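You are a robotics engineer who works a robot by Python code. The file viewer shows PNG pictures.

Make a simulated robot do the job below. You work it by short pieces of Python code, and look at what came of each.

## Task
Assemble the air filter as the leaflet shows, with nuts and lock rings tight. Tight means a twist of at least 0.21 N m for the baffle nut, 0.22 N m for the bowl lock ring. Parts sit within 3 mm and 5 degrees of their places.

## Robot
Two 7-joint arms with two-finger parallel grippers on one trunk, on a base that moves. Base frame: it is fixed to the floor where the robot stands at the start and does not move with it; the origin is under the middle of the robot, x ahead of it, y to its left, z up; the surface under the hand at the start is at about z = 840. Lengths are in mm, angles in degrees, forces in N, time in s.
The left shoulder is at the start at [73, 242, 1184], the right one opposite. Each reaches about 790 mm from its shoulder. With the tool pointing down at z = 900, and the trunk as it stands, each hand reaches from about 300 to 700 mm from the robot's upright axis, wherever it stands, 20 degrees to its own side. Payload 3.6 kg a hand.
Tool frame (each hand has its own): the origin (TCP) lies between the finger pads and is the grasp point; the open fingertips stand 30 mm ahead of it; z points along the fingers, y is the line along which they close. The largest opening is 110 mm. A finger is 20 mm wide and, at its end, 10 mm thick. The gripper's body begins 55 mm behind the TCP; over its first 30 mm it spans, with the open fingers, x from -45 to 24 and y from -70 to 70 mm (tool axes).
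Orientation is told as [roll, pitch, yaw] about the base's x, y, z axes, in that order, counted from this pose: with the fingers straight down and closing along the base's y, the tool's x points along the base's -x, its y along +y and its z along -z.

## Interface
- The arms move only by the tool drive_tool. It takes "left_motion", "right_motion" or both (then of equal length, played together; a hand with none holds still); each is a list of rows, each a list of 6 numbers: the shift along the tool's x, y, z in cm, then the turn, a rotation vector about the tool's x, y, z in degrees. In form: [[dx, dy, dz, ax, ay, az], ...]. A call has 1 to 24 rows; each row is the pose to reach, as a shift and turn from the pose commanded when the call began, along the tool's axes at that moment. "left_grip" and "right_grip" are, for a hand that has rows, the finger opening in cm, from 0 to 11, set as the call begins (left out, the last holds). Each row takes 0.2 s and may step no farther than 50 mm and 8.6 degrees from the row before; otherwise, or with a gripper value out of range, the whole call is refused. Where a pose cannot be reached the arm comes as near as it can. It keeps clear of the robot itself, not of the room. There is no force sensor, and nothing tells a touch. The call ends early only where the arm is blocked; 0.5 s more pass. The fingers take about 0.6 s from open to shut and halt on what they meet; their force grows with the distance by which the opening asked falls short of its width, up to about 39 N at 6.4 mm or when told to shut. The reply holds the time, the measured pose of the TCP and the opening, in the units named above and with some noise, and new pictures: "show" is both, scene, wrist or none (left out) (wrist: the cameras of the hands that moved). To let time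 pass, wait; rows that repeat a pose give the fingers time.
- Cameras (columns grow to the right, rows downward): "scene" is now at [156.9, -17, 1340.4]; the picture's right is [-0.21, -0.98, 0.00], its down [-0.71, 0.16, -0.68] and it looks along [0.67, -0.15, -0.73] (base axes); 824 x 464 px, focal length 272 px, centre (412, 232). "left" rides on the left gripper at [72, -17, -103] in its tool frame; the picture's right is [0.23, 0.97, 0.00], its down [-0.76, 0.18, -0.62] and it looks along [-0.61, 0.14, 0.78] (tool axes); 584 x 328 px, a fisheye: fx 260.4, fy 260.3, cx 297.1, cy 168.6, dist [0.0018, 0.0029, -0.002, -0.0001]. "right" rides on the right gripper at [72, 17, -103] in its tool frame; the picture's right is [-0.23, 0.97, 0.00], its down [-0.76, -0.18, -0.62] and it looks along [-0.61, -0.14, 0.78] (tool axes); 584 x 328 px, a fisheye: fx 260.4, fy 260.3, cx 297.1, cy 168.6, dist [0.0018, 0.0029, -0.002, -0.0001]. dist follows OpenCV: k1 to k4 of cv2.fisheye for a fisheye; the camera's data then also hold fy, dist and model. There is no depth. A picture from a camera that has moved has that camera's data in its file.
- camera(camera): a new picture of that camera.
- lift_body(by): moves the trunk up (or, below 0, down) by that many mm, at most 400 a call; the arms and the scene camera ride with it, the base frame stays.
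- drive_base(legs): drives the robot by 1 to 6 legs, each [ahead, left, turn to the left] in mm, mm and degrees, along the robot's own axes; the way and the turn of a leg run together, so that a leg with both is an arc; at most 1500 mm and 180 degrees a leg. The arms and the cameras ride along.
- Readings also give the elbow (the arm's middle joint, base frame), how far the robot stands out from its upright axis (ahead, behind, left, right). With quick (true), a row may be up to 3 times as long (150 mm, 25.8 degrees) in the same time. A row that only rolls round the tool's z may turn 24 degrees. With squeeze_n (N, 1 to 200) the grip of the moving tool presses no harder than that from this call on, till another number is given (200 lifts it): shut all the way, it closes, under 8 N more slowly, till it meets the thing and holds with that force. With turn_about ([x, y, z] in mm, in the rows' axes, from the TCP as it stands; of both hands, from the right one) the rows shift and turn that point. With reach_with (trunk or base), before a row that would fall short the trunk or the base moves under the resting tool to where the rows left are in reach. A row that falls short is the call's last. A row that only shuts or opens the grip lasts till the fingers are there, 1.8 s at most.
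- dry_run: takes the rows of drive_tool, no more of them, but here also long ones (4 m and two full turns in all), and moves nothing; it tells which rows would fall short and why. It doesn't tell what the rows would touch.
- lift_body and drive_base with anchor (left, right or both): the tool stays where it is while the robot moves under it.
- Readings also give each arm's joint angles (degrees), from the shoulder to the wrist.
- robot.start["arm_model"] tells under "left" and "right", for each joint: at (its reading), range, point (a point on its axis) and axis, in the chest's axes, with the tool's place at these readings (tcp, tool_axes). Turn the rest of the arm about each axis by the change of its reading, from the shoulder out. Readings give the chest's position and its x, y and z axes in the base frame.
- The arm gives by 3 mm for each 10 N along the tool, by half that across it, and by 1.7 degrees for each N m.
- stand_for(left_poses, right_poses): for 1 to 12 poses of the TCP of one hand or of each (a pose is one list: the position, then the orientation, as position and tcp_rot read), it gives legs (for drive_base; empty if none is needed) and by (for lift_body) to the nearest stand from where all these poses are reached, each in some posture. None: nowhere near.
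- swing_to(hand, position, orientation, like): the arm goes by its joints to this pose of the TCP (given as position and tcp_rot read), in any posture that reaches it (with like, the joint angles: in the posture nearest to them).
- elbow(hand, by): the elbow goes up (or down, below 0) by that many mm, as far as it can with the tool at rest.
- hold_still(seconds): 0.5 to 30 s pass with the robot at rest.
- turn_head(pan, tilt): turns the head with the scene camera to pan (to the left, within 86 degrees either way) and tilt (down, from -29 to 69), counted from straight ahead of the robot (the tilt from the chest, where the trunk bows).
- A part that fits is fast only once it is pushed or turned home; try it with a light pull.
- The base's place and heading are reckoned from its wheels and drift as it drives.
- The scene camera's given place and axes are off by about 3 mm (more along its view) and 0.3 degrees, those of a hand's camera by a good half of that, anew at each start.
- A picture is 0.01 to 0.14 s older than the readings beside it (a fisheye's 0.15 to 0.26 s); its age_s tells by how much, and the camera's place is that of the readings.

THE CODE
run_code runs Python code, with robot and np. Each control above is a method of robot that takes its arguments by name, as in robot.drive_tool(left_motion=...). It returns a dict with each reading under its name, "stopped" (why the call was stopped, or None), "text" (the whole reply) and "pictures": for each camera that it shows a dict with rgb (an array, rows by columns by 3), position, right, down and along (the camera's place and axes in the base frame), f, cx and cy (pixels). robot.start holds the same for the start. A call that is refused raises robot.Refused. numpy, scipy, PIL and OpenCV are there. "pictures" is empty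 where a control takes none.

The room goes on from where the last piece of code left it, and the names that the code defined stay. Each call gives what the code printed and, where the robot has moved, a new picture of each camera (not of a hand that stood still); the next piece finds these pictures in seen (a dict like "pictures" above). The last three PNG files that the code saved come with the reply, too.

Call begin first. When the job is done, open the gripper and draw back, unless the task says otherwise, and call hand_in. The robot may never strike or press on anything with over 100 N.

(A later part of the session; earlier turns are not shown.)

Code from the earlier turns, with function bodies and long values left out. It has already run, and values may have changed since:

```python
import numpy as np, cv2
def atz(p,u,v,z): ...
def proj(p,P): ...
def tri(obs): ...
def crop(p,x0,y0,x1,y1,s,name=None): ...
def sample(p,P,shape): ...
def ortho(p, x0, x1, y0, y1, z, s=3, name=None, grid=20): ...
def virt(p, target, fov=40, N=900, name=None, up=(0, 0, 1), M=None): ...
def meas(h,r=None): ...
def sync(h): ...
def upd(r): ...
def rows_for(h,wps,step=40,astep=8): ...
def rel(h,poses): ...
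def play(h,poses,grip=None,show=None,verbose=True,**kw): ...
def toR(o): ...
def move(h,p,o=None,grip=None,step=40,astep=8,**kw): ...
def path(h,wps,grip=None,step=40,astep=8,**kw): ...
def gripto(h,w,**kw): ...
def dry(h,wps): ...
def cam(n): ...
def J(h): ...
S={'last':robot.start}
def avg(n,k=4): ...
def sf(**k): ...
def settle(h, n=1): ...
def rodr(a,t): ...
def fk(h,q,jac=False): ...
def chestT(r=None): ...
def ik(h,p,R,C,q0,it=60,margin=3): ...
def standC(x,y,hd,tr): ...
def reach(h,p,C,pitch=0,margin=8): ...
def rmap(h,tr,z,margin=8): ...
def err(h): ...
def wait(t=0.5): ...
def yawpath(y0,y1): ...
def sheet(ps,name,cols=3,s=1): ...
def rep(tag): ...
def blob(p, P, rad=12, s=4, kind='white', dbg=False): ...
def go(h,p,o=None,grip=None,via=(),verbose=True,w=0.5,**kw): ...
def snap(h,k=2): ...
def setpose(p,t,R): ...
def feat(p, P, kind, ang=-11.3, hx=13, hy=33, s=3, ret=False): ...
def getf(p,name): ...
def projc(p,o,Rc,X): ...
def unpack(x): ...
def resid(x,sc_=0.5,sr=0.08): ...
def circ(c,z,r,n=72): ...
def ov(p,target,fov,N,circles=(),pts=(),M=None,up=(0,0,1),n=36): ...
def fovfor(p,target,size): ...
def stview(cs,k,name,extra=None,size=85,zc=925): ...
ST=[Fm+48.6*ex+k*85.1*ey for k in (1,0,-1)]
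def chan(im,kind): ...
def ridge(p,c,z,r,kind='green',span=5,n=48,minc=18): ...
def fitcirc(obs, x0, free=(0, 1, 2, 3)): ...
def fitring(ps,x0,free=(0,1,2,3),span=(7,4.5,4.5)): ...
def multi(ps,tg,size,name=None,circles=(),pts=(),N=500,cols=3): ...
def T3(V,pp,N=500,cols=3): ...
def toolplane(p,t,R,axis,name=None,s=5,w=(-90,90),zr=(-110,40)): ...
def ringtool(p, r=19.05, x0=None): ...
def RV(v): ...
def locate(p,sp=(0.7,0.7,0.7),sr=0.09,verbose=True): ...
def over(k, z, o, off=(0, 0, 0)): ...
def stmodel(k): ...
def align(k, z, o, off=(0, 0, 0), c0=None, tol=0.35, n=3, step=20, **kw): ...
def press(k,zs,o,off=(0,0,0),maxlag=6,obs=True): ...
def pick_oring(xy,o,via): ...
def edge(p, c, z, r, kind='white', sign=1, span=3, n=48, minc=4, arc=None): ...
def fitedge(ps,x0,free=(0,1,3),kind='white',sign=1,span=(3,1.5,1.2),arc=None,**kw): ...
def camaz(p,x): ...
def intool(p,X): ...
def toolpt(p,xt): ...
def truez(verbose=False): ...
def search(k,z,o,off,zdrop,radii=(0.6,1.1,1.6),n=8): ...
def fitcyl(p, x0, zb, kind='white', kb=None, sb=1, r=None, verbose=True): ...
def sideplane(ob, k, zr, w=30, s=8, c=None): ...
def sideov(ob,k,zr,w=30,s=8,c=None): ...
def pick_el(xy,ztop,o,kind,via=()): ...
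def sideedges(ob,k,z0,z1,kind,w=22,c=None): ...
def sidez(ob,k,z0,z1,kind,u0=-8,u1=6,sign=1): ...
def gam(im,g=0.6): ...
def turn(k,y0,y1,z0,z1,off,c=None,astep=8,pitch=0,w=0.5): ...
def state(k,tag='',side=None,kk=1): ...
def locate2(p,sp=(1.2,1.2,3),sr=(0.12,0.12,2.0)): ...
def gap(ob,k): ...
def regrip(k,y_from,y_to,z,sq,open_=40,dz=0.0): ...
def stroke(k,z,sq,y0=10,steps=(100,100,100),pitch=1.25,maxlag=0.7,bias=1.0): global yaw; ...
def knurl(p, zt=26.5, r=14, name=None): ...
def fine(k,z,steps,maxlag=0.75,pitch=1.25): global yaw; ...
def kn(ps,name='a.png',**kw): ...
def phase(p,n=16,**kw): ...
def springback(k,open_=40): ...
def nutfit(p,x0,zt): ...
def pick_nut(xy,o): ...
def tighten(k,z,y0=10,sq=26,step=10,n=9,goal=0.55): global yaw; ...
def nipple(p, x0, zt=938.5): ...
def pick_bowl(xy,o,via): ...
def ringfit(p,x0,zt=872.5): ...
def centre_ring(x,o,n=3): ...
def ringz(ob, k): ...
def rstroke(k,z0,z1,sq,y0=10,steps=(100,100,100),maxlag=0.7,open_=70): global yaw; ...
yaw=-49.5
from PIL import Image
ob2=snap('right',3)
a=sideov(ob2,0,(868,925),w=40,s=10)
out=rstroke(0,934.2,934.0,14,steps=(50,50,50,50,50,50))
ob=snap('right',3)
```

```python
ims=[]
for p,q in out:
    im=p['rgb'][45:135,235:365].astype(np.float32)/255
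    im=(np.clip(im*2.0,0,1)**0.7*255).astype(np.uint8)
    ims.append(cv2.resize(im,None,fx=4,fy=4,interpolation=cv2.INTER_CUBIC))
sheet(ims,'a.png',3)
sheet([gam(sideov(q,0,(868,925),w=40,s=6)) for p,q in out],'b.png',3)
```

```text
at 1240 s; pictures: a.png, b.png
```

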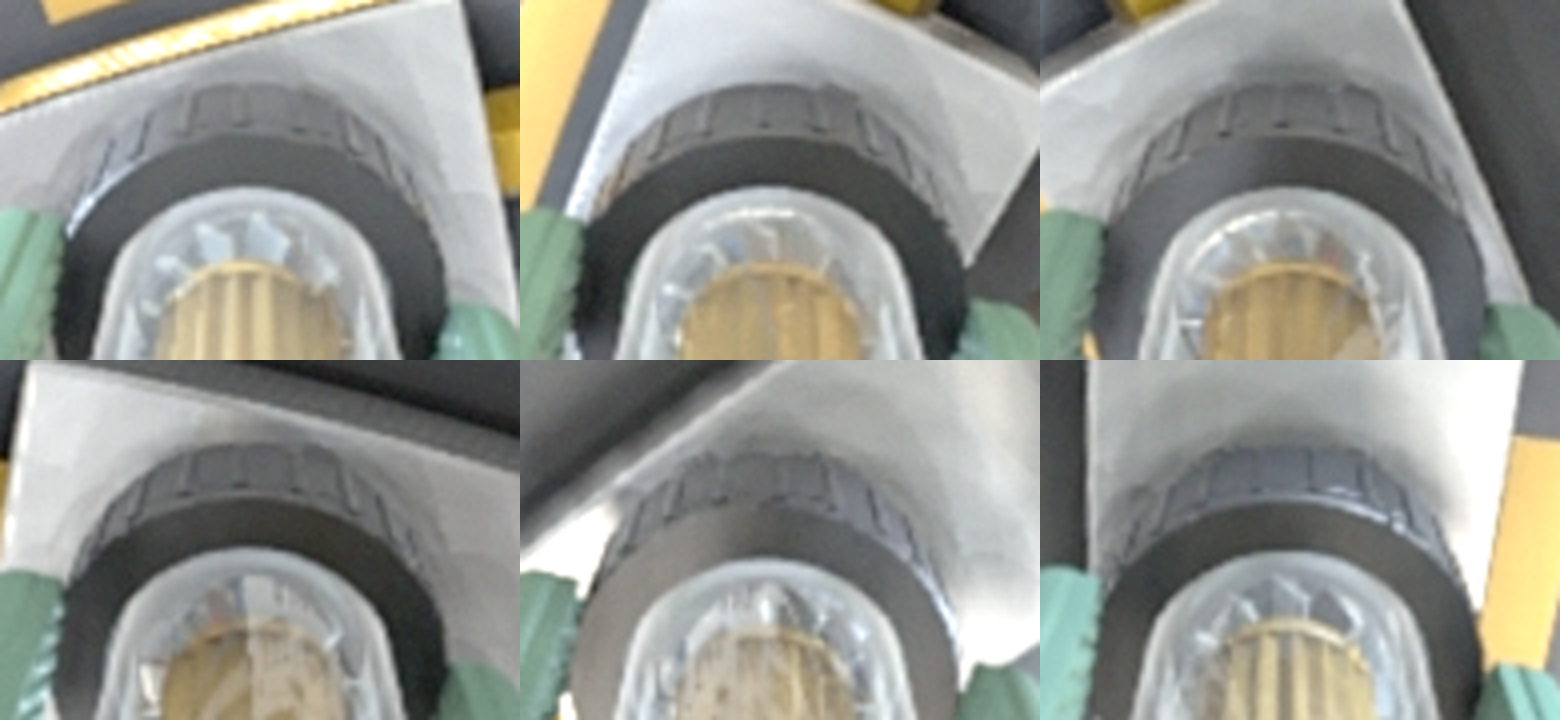

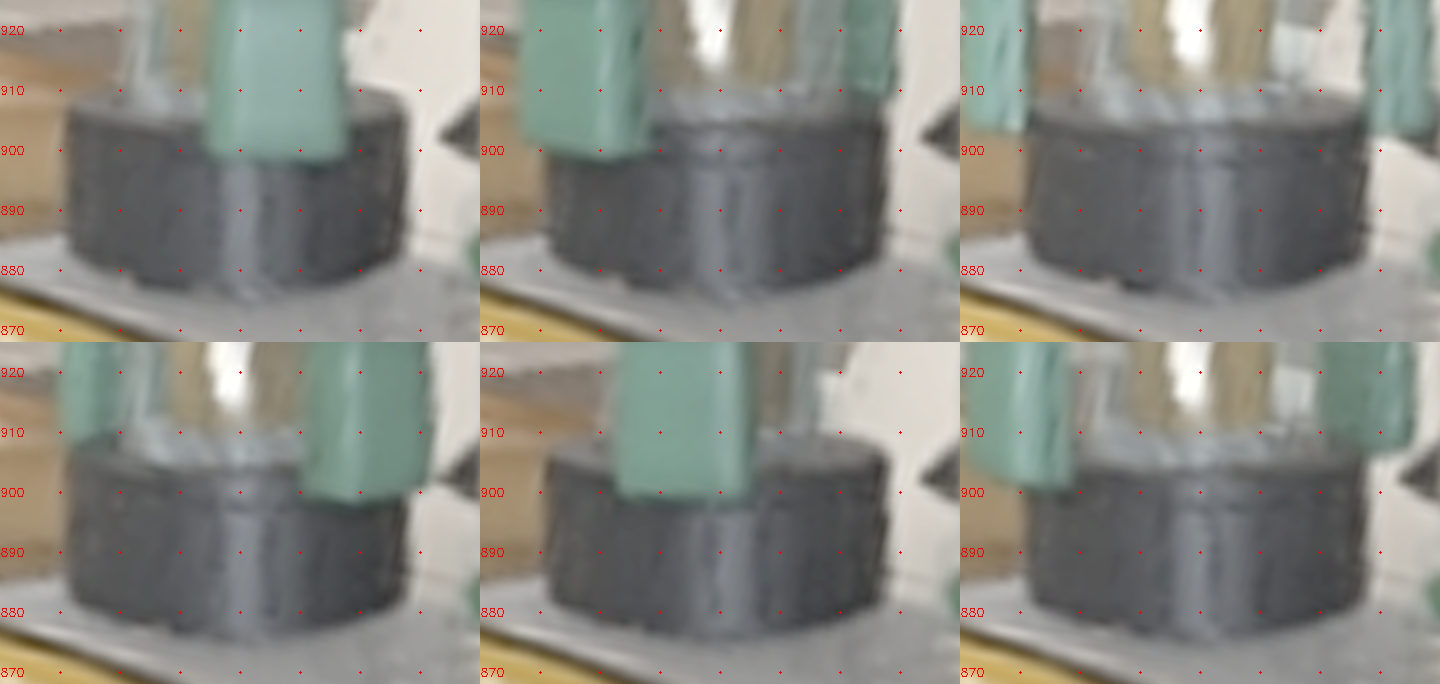

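```python
def rknurl(p,k,ztop=907.5,r=28.7):
    # unrolled side of ring k; azimuth in the world counted from the tool's x direction (toward the camera)
    t,R=p['pose']; ex=R[:,0].copy(); ex[2]=0; ex/=np.linalg.norm(ex); ey=np.cross([0,0,-1.],ex)
    a=np.radians(np.arange(-70,50,0.25)); zz=np.arange(ztop+2,ztop-26,-0.25)
    Z,A=np.meshgrid(zz,a,indexing='ij'); c=np.array([*ST[k][:2],0.])
    P=c+(r*np.cos(A)).reshape(-1,1)*ex+(r*np.sin(A)).reshape(-1,1)*ey+Z.reshape(-1,1)*np.array([0,0,1.])
    return sample(p,P,Z.shape)
def stretch(im):
    f=im.astype(np.float32).mean(2); f=f-cv2.GaussianBlur(f,(0,0),20); f=np.clip(128+f*8,0,255).astype(np.uint8); return np.dstack([f]*3)
sheet([cv2.resize(stretch(rknurl(p,0)),None,fx=2,fy=1.5) for p,q in out],'a.png',1)
```

```text
at 1240 s; pictures: a.png
```

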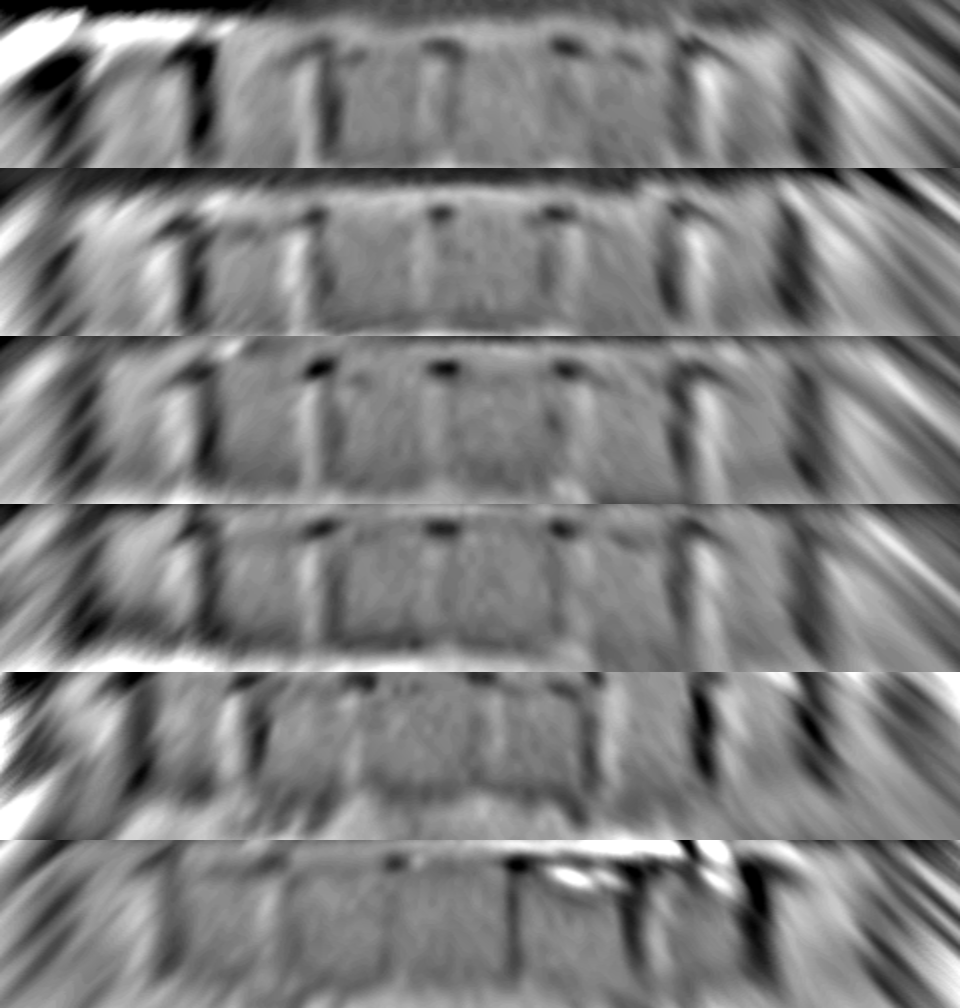

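```python
def relrot(a,b,k,z=879,rad=(45,130)):
    # rotation (deg, about z) and shift of the hand between pictures a and b, from the static background
    b2=dict(b); 
    for key in ['position','right','down','along']: b2[key]=a[key]
    b2['pose']=a['pose']
    ga=cv2.cvtColor(a['rgb'],cv2.COLOR_RGB2GRAY); gb=cv2.cvtColor(b['rgb'],cv2.COLOR_RGB2GRAY)
    m=np.zeros_like(ga); m[5:165,60:160]=255; m[5:200,400:500]=255; m[5:55,160:400]=255
    pts=cv2.goodFeaturesToTrack(ga,150,0.02,6,mask=m)
    q,st,e=cv2.calcOpticalFlowPyrLK(ga,gb,pts,None,winSize=(15,15),maxLevel=2)
    pts=pts[st[:,0]==1,0]; q=q[st[:,0]==1,0]
    return pts,q
a=snap('left',3); ra=[err('left')[1][2] for i in range(1)]
gripto('left',70,verbose=False); wait(0.7)
b=snap('left',3); rb=err('left')[1][2]
locate2(a); locate2(b); print(a['d'],b['d'],ra,rb)
pts,q=relrot(a,b,0)
d=q-pts
im=cv2.resize(a['rgb'],None,fx=2.5,fy=2.5)
for p_,d_ in zip(pts,d): cv2.arrowedLine(im,tuple((p_*2.5).astype(int)),tuple((p_*2.5+d_*25).astype(int)),(255,0,0),1)
Image.fromarray(im).save('a.png')
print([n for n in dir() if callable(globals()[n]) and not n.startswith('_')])
```

```text
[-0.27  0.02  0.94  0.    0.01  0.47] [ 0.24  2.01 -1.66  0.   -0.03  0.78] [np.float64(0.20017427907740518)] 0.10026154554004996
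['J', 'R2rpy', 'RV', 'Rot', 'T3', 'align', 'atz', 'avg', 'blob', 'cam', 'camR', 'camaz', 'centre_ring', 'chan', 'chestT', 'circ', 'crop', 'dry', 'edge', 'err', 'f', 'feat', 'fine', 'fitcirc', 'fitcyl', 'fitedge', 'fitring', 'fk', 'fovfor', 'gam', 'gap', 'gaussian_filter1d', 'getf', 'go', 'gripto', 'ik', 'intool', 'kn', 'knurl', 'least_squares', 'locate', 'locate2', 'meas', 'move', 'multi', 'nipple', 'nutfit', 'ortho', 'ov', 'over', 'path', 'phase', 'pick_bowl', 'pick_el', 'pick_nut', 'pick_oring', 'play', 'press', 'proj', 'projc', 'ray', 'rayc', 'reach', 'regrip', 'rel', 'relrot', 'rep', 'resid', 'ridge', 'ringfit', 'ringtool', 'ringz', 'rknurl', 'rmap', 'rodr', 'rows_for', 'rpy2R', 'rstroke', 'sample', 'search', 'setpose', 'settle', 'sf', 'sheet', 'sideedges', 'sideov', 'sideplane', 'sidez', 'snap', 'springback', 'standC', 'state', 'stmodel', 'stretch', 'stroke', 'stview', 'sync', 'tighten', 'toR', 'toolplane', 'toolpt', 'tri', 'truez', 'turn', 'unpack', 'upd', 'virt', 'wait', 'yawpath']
at 1242 s; pictures: scene, left, a.png
```

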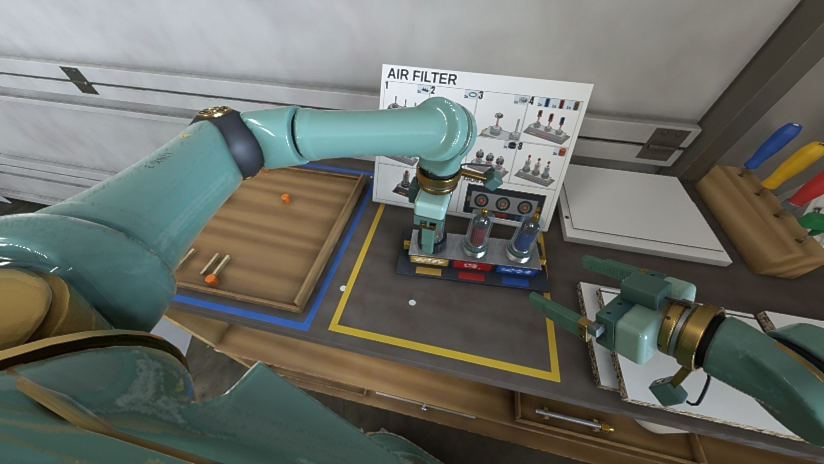

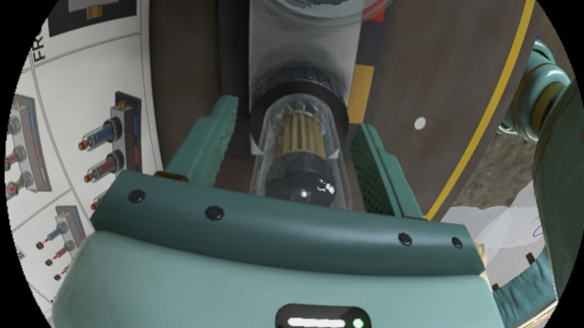

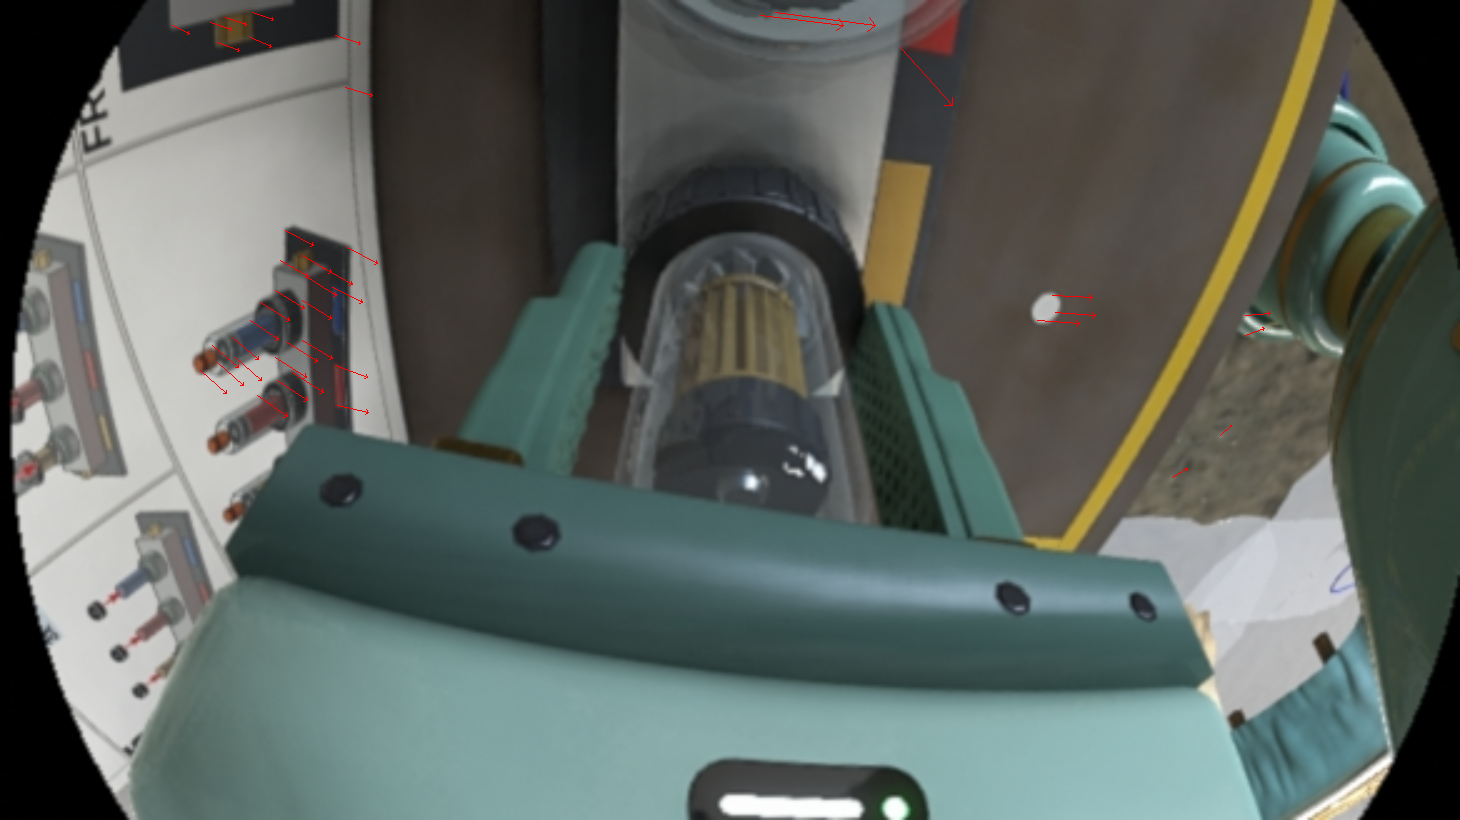

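```python
go('left',over(0,938,[0,0,yaw]),[0,0,yaw],step=3,verbose=False)
turn(0,yaw,14,938,938,(0,0,0),c=np.zeros(3),astep=8.4,w=0.5); yaw=14
OFFL=(3,0,30)
def leanpose(k,ztip,y,pitch=20,off=OFFL):
    o=[0,pitch,y]; R=toR(o); return np.array([*ST[k][:2],ztip])-R@np.array(off,float),o
p_,o_=leanpose(0,896,14); R=toR(o_); print(p_,R, 'over',over(0,p_[2],o_,OFFL))
print('nipple in tool',R.T@(np.array([*ST[0][:2],989.3])-p_))
for k in range(3):
    print(k); dry('left',[leanpose(k,896,y) for y in (14,-11,-36)])
print(J('left'))
```

```text
[ 573.16 -228.46  923.16] [[-0.91 -0.24 -0.33]
 [-0.23  0.97 -0.08]
 [ 0.34  0.   -0.94]] over [ 573.16 -228.46  923.16]
nipple in tool [ 34.91  -0.   -57.67]
0
every row is in reach
1
every row is in reach
2
every row is in reach
[ 123.7   30.8 -127.2  105.9  125.5  -73.2  129.2]
at 1251 s; pictures: scene, left
```

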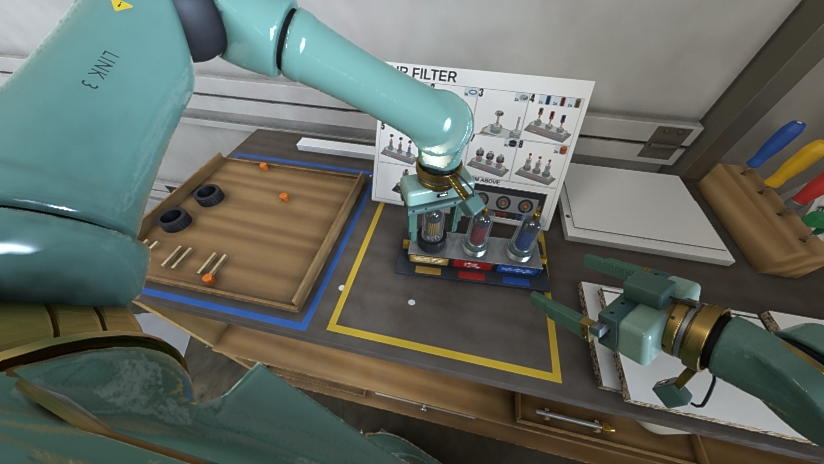

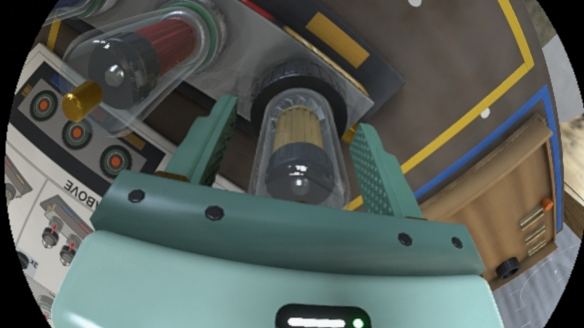

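```python
def leanpath(k,a,b,n):
    # a,b = (ztip,yaw,pitch,offx)
    poses=[]
    for i in range(1,n+1):
        z,y,pt,ox=np.array(a,float)+(np.array(b,float)-np.array(a,float))*i/n
        p_,o_=leanpose(k,z,y,pt,(ox,0,30)); poses.append((p_+S.get('cl',np.zeros(3)),toR(o_)))
    r=play('left',poses,verbose=False); S['tgt']=poses[-1]; wait(0.5); S['lean']=tuple(b); return r
S['cl']=np.zeros(3)
leanpath(0,(908,14,0,0),(905,14,20,3),6)
print(S['stop'])
p=state(0,'lean',kk=2); ob=snap('right',2)
Image.fromarray(sideov(ob,0,(865,1050),w=90,s=4)).save('a.png')
```

```text
False
lean yaw 14.0 cmdz 932.2 nf 2 vis [ 0.72 -0.08 -1.95] rot [-0.   -0.02 -0.11] | read [ 0.54  0.26 -0.06] lag -0.13 w 69.7 j7 110.9
at 1254 s; pictures: scene, left, a.png
```

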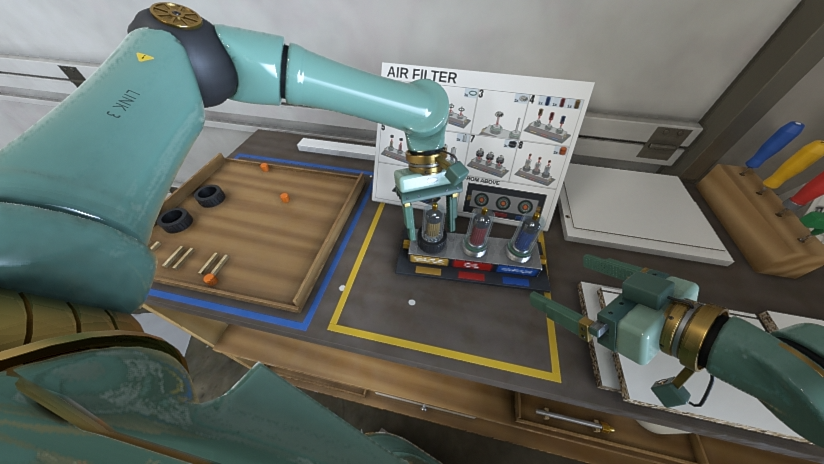

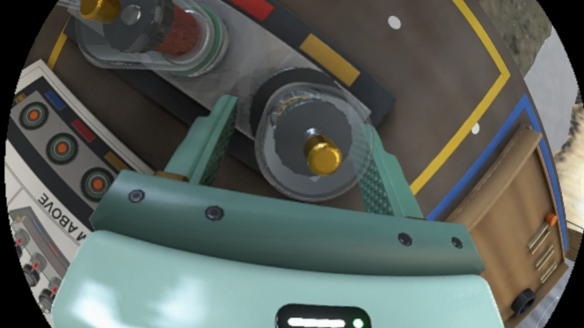

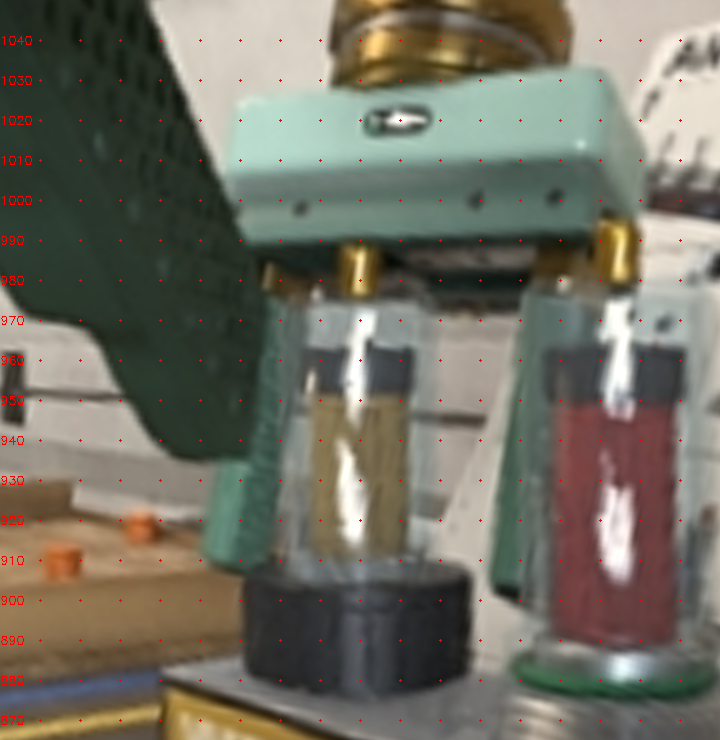

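```python
leanpath(0,(905,14,20,3),(897.5,14,20,3),4)
print(S['stop'])
p=state(0,'lean',kk=2); ob=snap('right',2)
Image.fromarray(sideov(ob,0,(865,1030),w=80,s=5)).save('a.png')
Image.fromarray(cv2.resize(p['rgb'][30:260,160:440],None,fx=3.5,fy=3.5,interpolation=cv2.INTER_CUBIC)).save('b.png')
```

```text
False
lean yaw 14.0 cmdz 924.7 nf 2 vis [ 0.25 -0.43 -0.92] rot [-0.01 -0.01 -0.08] | read [ 0.54 -1.54  0.94] lag -0.03 w 69.7 j7 110.6
at 1255 s; pictures: scene, left, a.png, b.png
```

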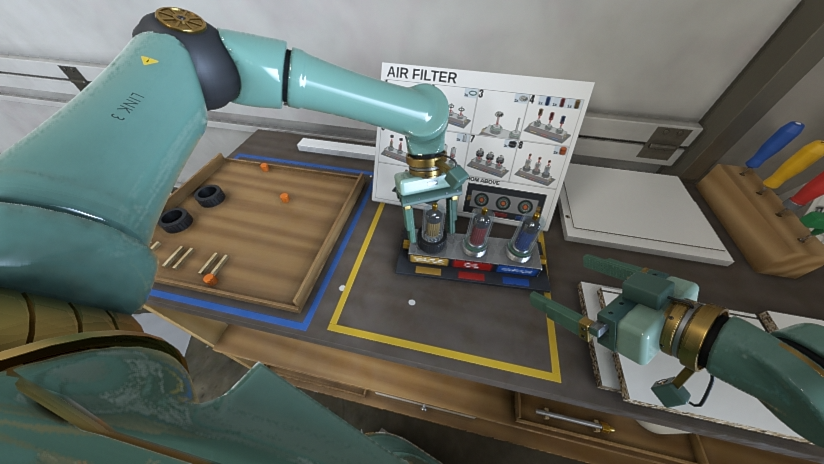

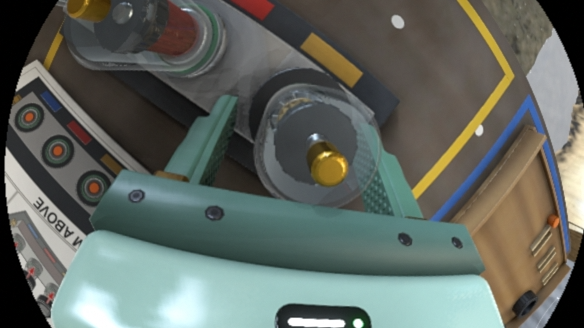

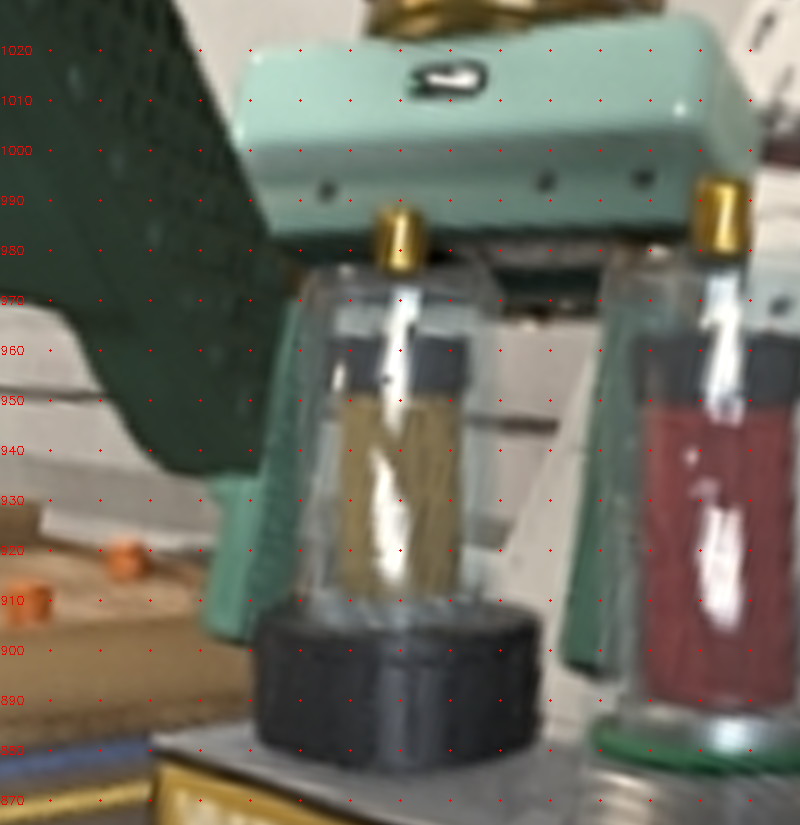

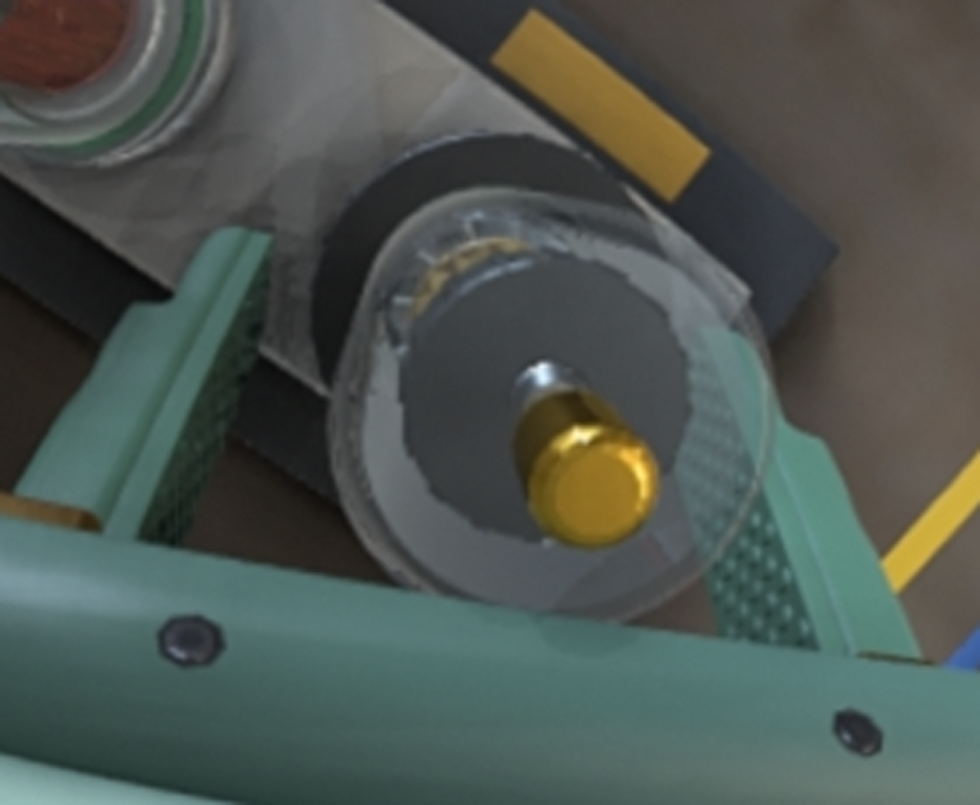

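```python
def lstroke(k,zt,sq,y0=14,y1=-36,step=10,goal=0.55,open_=70):
    global yaw
    cur=S['lean']
    if abs(cur[1]-y0)>0.1 or abs(cur[0]-zt)>0.05:
        gripto('left',open_,verbose=False); wait(0.4)
        leanpath(k,cur,(zt,y0,20,3),max(1,int(np.ceil(abs(cur[1]-y0)/7))))
        if S['stop']: return []
    yaw=y0
    p0=state(k,'open',kk=2)
    gripto('left',0,squeeze_n=sq,verbose=False); wait(0.8); p=state(k,'gripped',kk=2); out=[(p,snap('right',2))]; lags=[]
    while yaw>y1+0.1:
        yn=max(y1,yaw-step); leanpath(k,S['lean'],(zt,yn,20,3),max(1,int(np.ceil((yaw-yn)/5)))); yaw=yn
        if S['stop']: break
        p=state(k,kk=2); out.append((p,snap('right',2))); lags.append(p['d'][5])
        if len(lags)>=2 and np.mean(lags[-2:])>goal or lags[-1]>goal+0.35: print('GOAL'); break
    return out
out=lstroke(0,897.5,20)
springback(0,open_=70)
sheet([gam(sideov(q,0,(868,925),w=45,s=6)) for p,q in out],'b.png',3)
```

```text
open yaw 14.0 cmdz 924.7 nf 2 vis [ 0.26 -0.42 -0.9 ] rot [-0.01 -0.01 -0.08] | read [ 0.54 -1.54  0.94] lag -0.03 w 69.7 j7 110.6
gripped yaw 14.0 cmdz 924.7 nf 2 vis [ 0.62  0.85 -1.18] rot [ 0.01 -0.01 -0.13] | read [ 0.64  1.66 -0.26] lag -0.07 w 55.4 j7 110.6
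 yaw 4.0 cmdz 924.7 nf 1 vis [ 0.39 -0.06 -0.43] rot [-0.   -0.01  0.01] | read [0.68 0.02 0.24] lag 0.70 w 55.4 j7 103.8
 yaw -6.0 cmdz 924.7 nf 2 vis [ 0.97  0.56 -0.27] rot [ 0.01 -0.01  1.38] | read [0.52 0.1  0.54] lag 0.97 w 55.9 j7 97.1
GOAL
springback vis 1.40 (1.38 -> -0.02) read 1.10  => 0.82 Nm [ 0.97  0.56 -0.29] [1.27 0.09 0.22]
at 1261 s; pictures: scene, left, b.png
```

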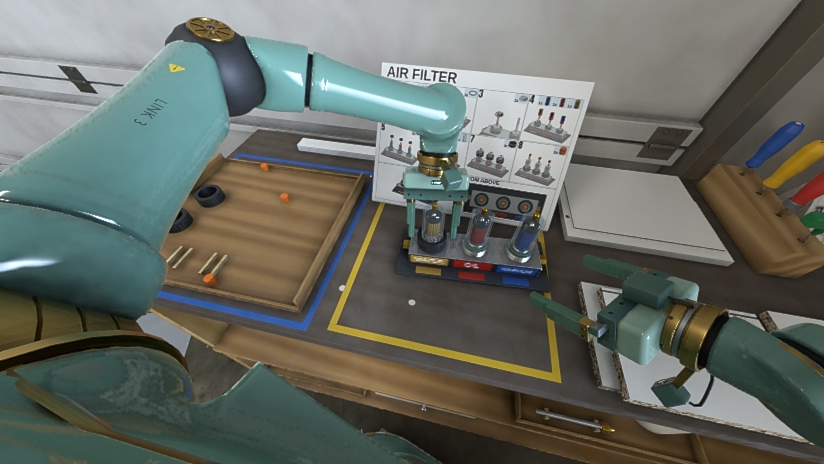

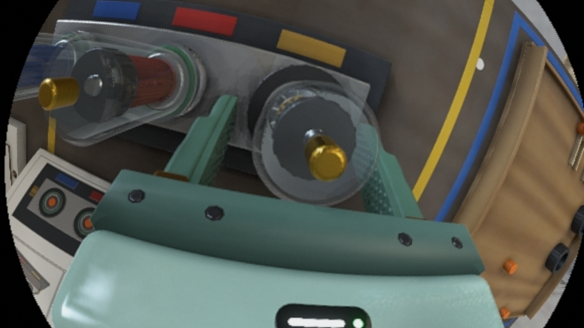

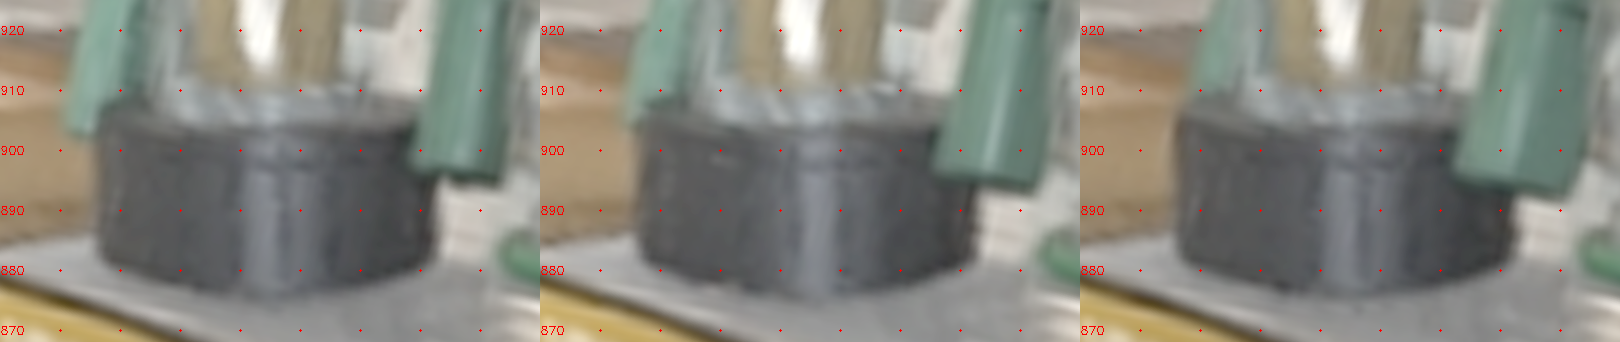

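```python
def leave(k):
    cur=S['lean']; leanpath(k,cur,(cur[0]+15,cur[1],20,3),3)
    if S['stop']: return
    cur=S['lean']; leanpath(k,cur,(1015,cur[1],20,3),5)
    if S['stop']: return
    cur=S['lean']; leanpath(k,cur,(1015,cur[1],0,0),4)
leave(0); print(S['stop'],S['left'][0])
ob=snap('right',3)
Image.fromarray(gam(sideov(ob,0,(868,1000),w=50,s=6))).save('a.png')
print(sideedges(ob,0,888,900,'dark',w=36),sideedges(ob,0,979,986,'yellow',w=10))
```

```text
False [ 560.47 -231.63 1045.  ]
(np.float64(-29.09), np.float64(28.4), np.float64(-0.35)) (np.float64(-3.13), np.float64(3.58), np.float64(0.23))
at 1266 s; pictures: scene, left, a.png
```

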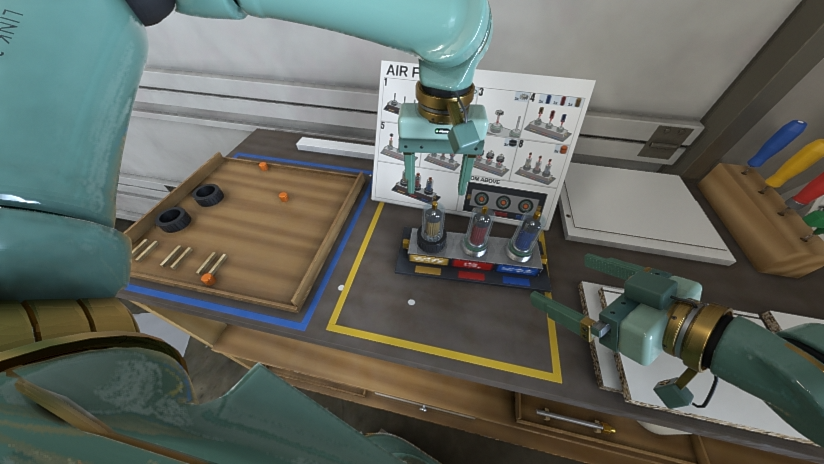

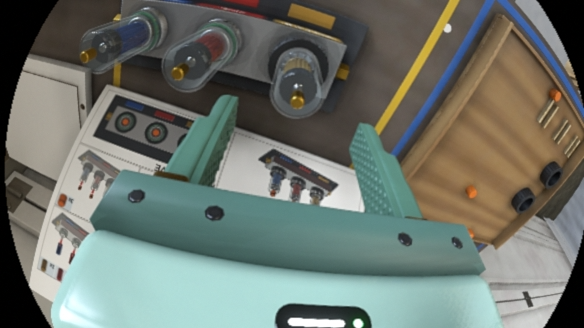

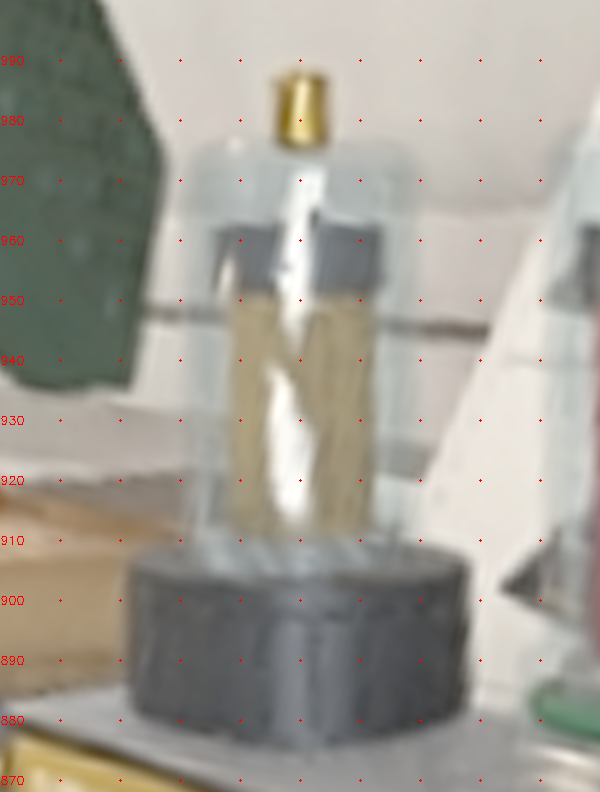

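```python
o=[0,0,-105]
dry('left',[((748,300,990),o),((748,300,893.5),o),((668,340,893.5),o)])
go('left',(748,300,985),o,grip=76,via=[((580,-80,1045),[0,0,-50]),((680,150,1030),[0,0,-90])])
p=snap('left',2)
ortho(p,600,860,200,440,872.5,4,'a.png')
```

```text
every row is in reach
left cmd [748. 300. 985.] [   0.    0. -105.] err [-0.9  1.   0.6] [ 0.19 -0.05 -0.  ] w 76.0 j [ 117.   85. -107.   56.  127. -111.  -68.]
at 1270 s; pictures: scene, left, a.png
```

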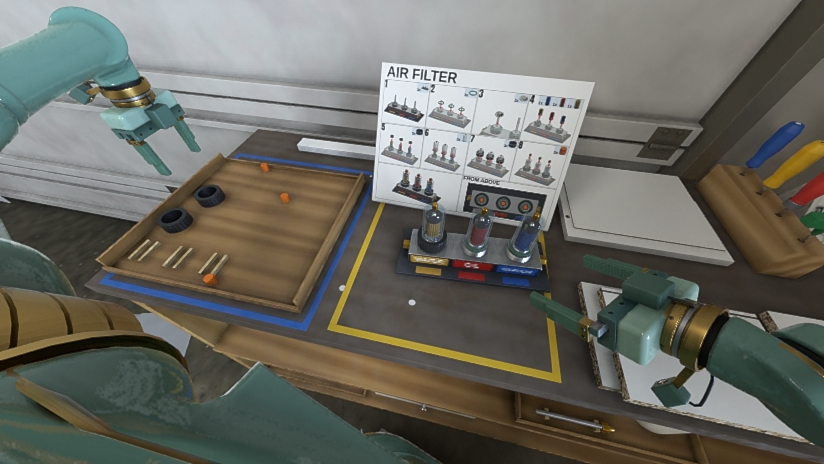

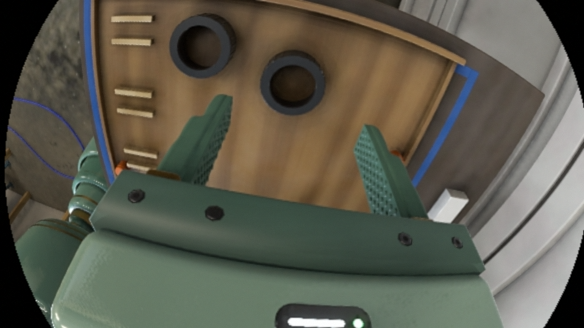

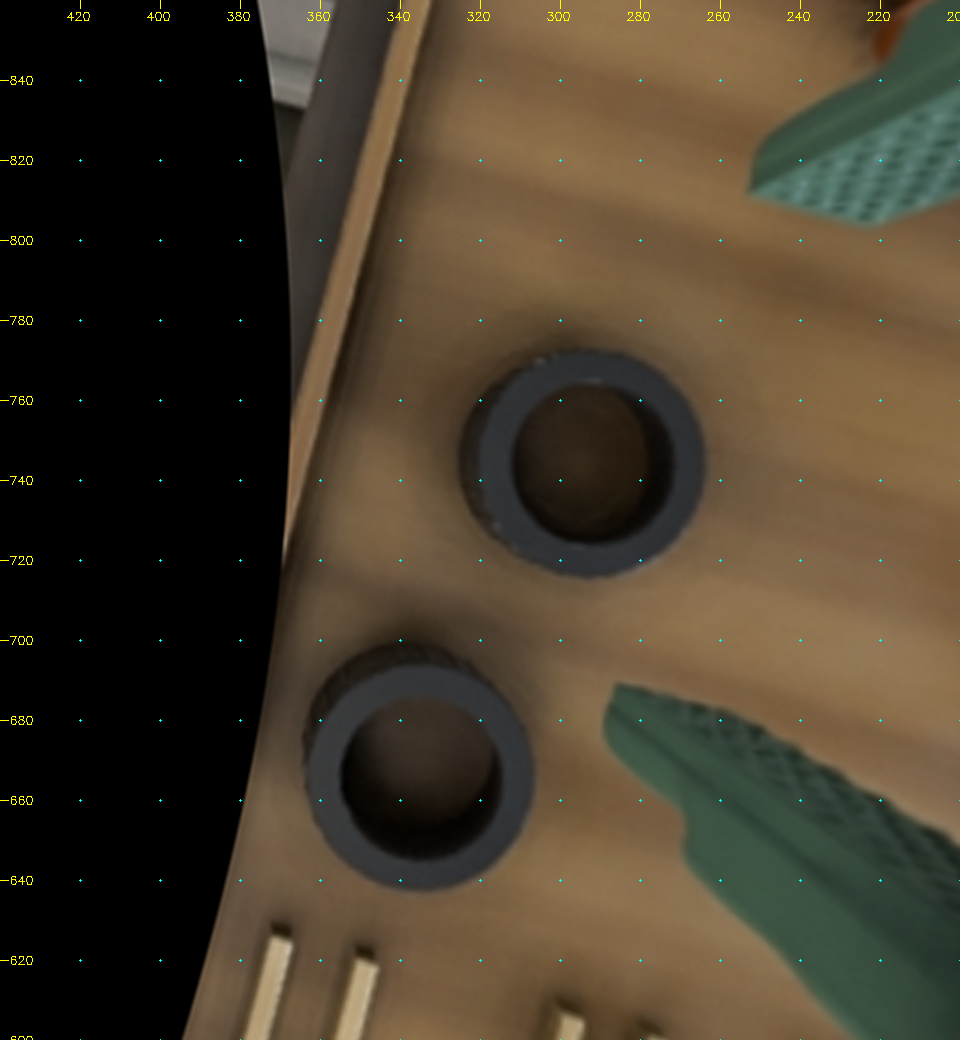

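```python
o=[0,0,-80]
go('left',(744.5,292,930),o,grip=76)
a=snap('left',2); x=ringfit(a,(744.5,292)); xt=intool(a,x)
go('left',np.array([x[0],x[1],893.5]),o,step=10)
x,xt=centre_ring(x,o); print(x,xt,S['stop'])
```

```text
left cmd [744.5 292.  930. ] [  0.   0. -80.] err [ 0.5 -0.3  0.8] [ 0.13 -0.18 -0.1 ] w 76.0 j [ 110.   86. -110.   59.  126.  -98.  -47.]
bore [743.75 292.92 872.5   20.47] 0.08 48 tool [ 1.03 -0.58 57.5 ]
left cmd [743.75 292.92 893.5 ] [  0.   0. -80.] err [ 0.45 -0.82 -0.3 ] [ 0.13 -0.18 -0.1 ] w 76.0 j [ 104.   84. -112.   58.  126.  -89.  -51.]
bore [745.38 293.2  872.5   20.73] 0.07 48 tool [ 0.    1.66 21.  ]
bore [745.14 293.34 872.5   20.77] 0.07 48 tool [ 0.18  0.37 21.  ]
[745.14 293.34 872.5   20.77] [ 0.18  0.37 21.  ] False
at 1275 s; pictures: scene, left
```

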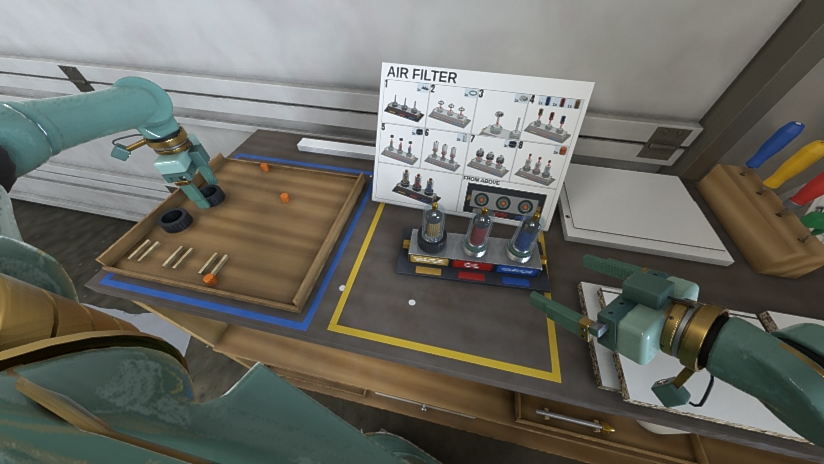

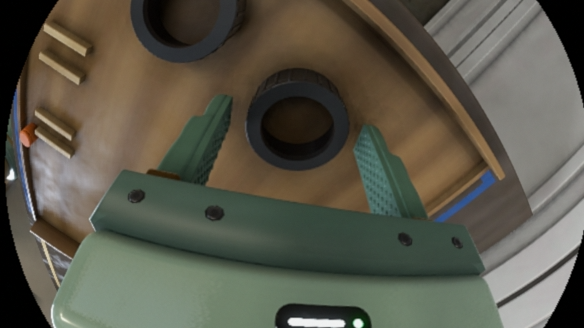

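```python
gripto('left',0,squeeze_n=25); wait(0.8)
P0=S['left'][0].copy()
go('left',P0+[0,0,12],o,step=4,verbose=False)
go('left',P0+[0,0,90],o,step=20)
a=snap('left',2)
t,R=a['pose']; c=t+R@np.array([0,0,21.])
xf,e3,n3=fitedge([a],[c[0],c[1],c[2],20.6],free=(0,1,3),kind='dark',sign=1,span=(1.5,1.2,1.2),minc=1); print(xf,e3,n3,intool(a,xf))
```

```text
left at [745.  291.4 892.4] [  0.1   0.1 -80.1] err [ 0.19 -1.7  -1.1 ] [ 0.12 -0.08 -0.1 ] w 55.9 t 1276.2
left cmd [744.81 293.1  983.5 ] [  0.   0. -80.] err [-0.31 -1.7   2.  ] [ 0.12 -0.08 -0.1 ] w 55.9 j [ 113.   86. -102.   60.  126. -111.  -40.]
[745.26 293.   962.5   20.06] 0.16 37 [-0.18  0.42 21.  ]
at 1280 s; pictures: scene, left
```

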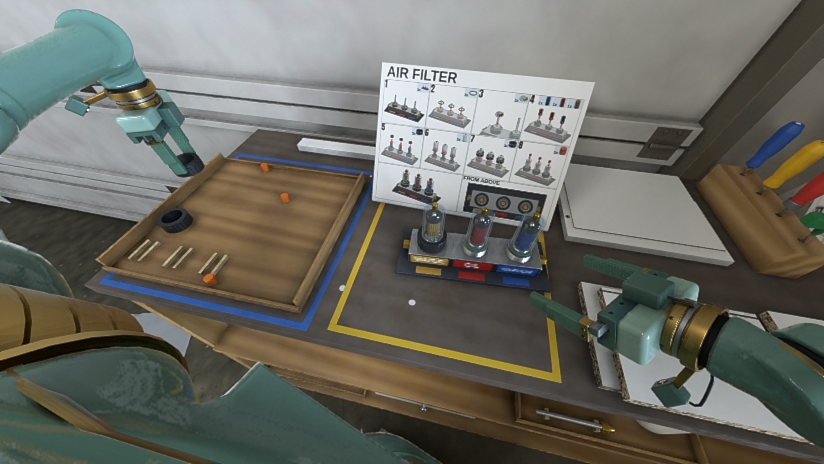

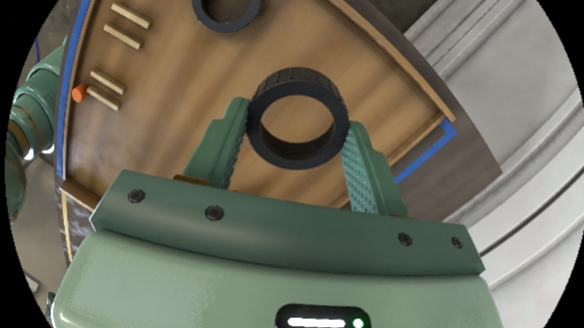

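```python
k=1; o=[0,0,-59.5]
go('left',over(k,1056,o),o,via=[((700,180,1056),[0,0,-75]),((580,-80,1060),[0,0,-60])])
off=(-0.3,0.2,0)
p=align(k,1038,o,off)
ob=snap('right',3)
print(sideedges(ob,k,995,1003,'dark',w=36),sideedges(ob,k,979,986,'yellow',w=10))
Image.fromarray(gam(sideov(ob,k,(950,1040),w=55,s=7))).save('a.png')
Image.fromarray(cv2.resize(p['rgb'][40:200,210:390],None,fx=5,fy=5,interpolation=cv2.INTER_CUBIC)).save('b.png')
```

```text
left cmd [ 544.52 -315.22 1056.  ] [  0.    0.  -59.5] err [-0.02  0.02  5.2 ] [-0.27  0.07 -0.  ] w 55.9 j [ 118.   22. -101.   90.  140. -105.   70.]
 align z 1038 e [ 0.87 -1.22  1.63] rot [-0.1  -0.02  0.01]
 align z 1038 e [ 0.22 -0.41  1.32] rot [-0.1  -0.02  0.02]
 align z 1038 e [-0.45  0.56  0.96] rot [-0.06 -0.01  0.01]
 align z 1038 e [-0.39  0.43  0.89] rot [-0.05  0.01  0.01]
(np.float64(-31.5), np.float64(25.88), np.float64(-2.81)) (np.float64(-3.81), np.float64(2.74), np.float64(-0.54))
at 1289 s; pictures: scene, left, a.png, b.png
```

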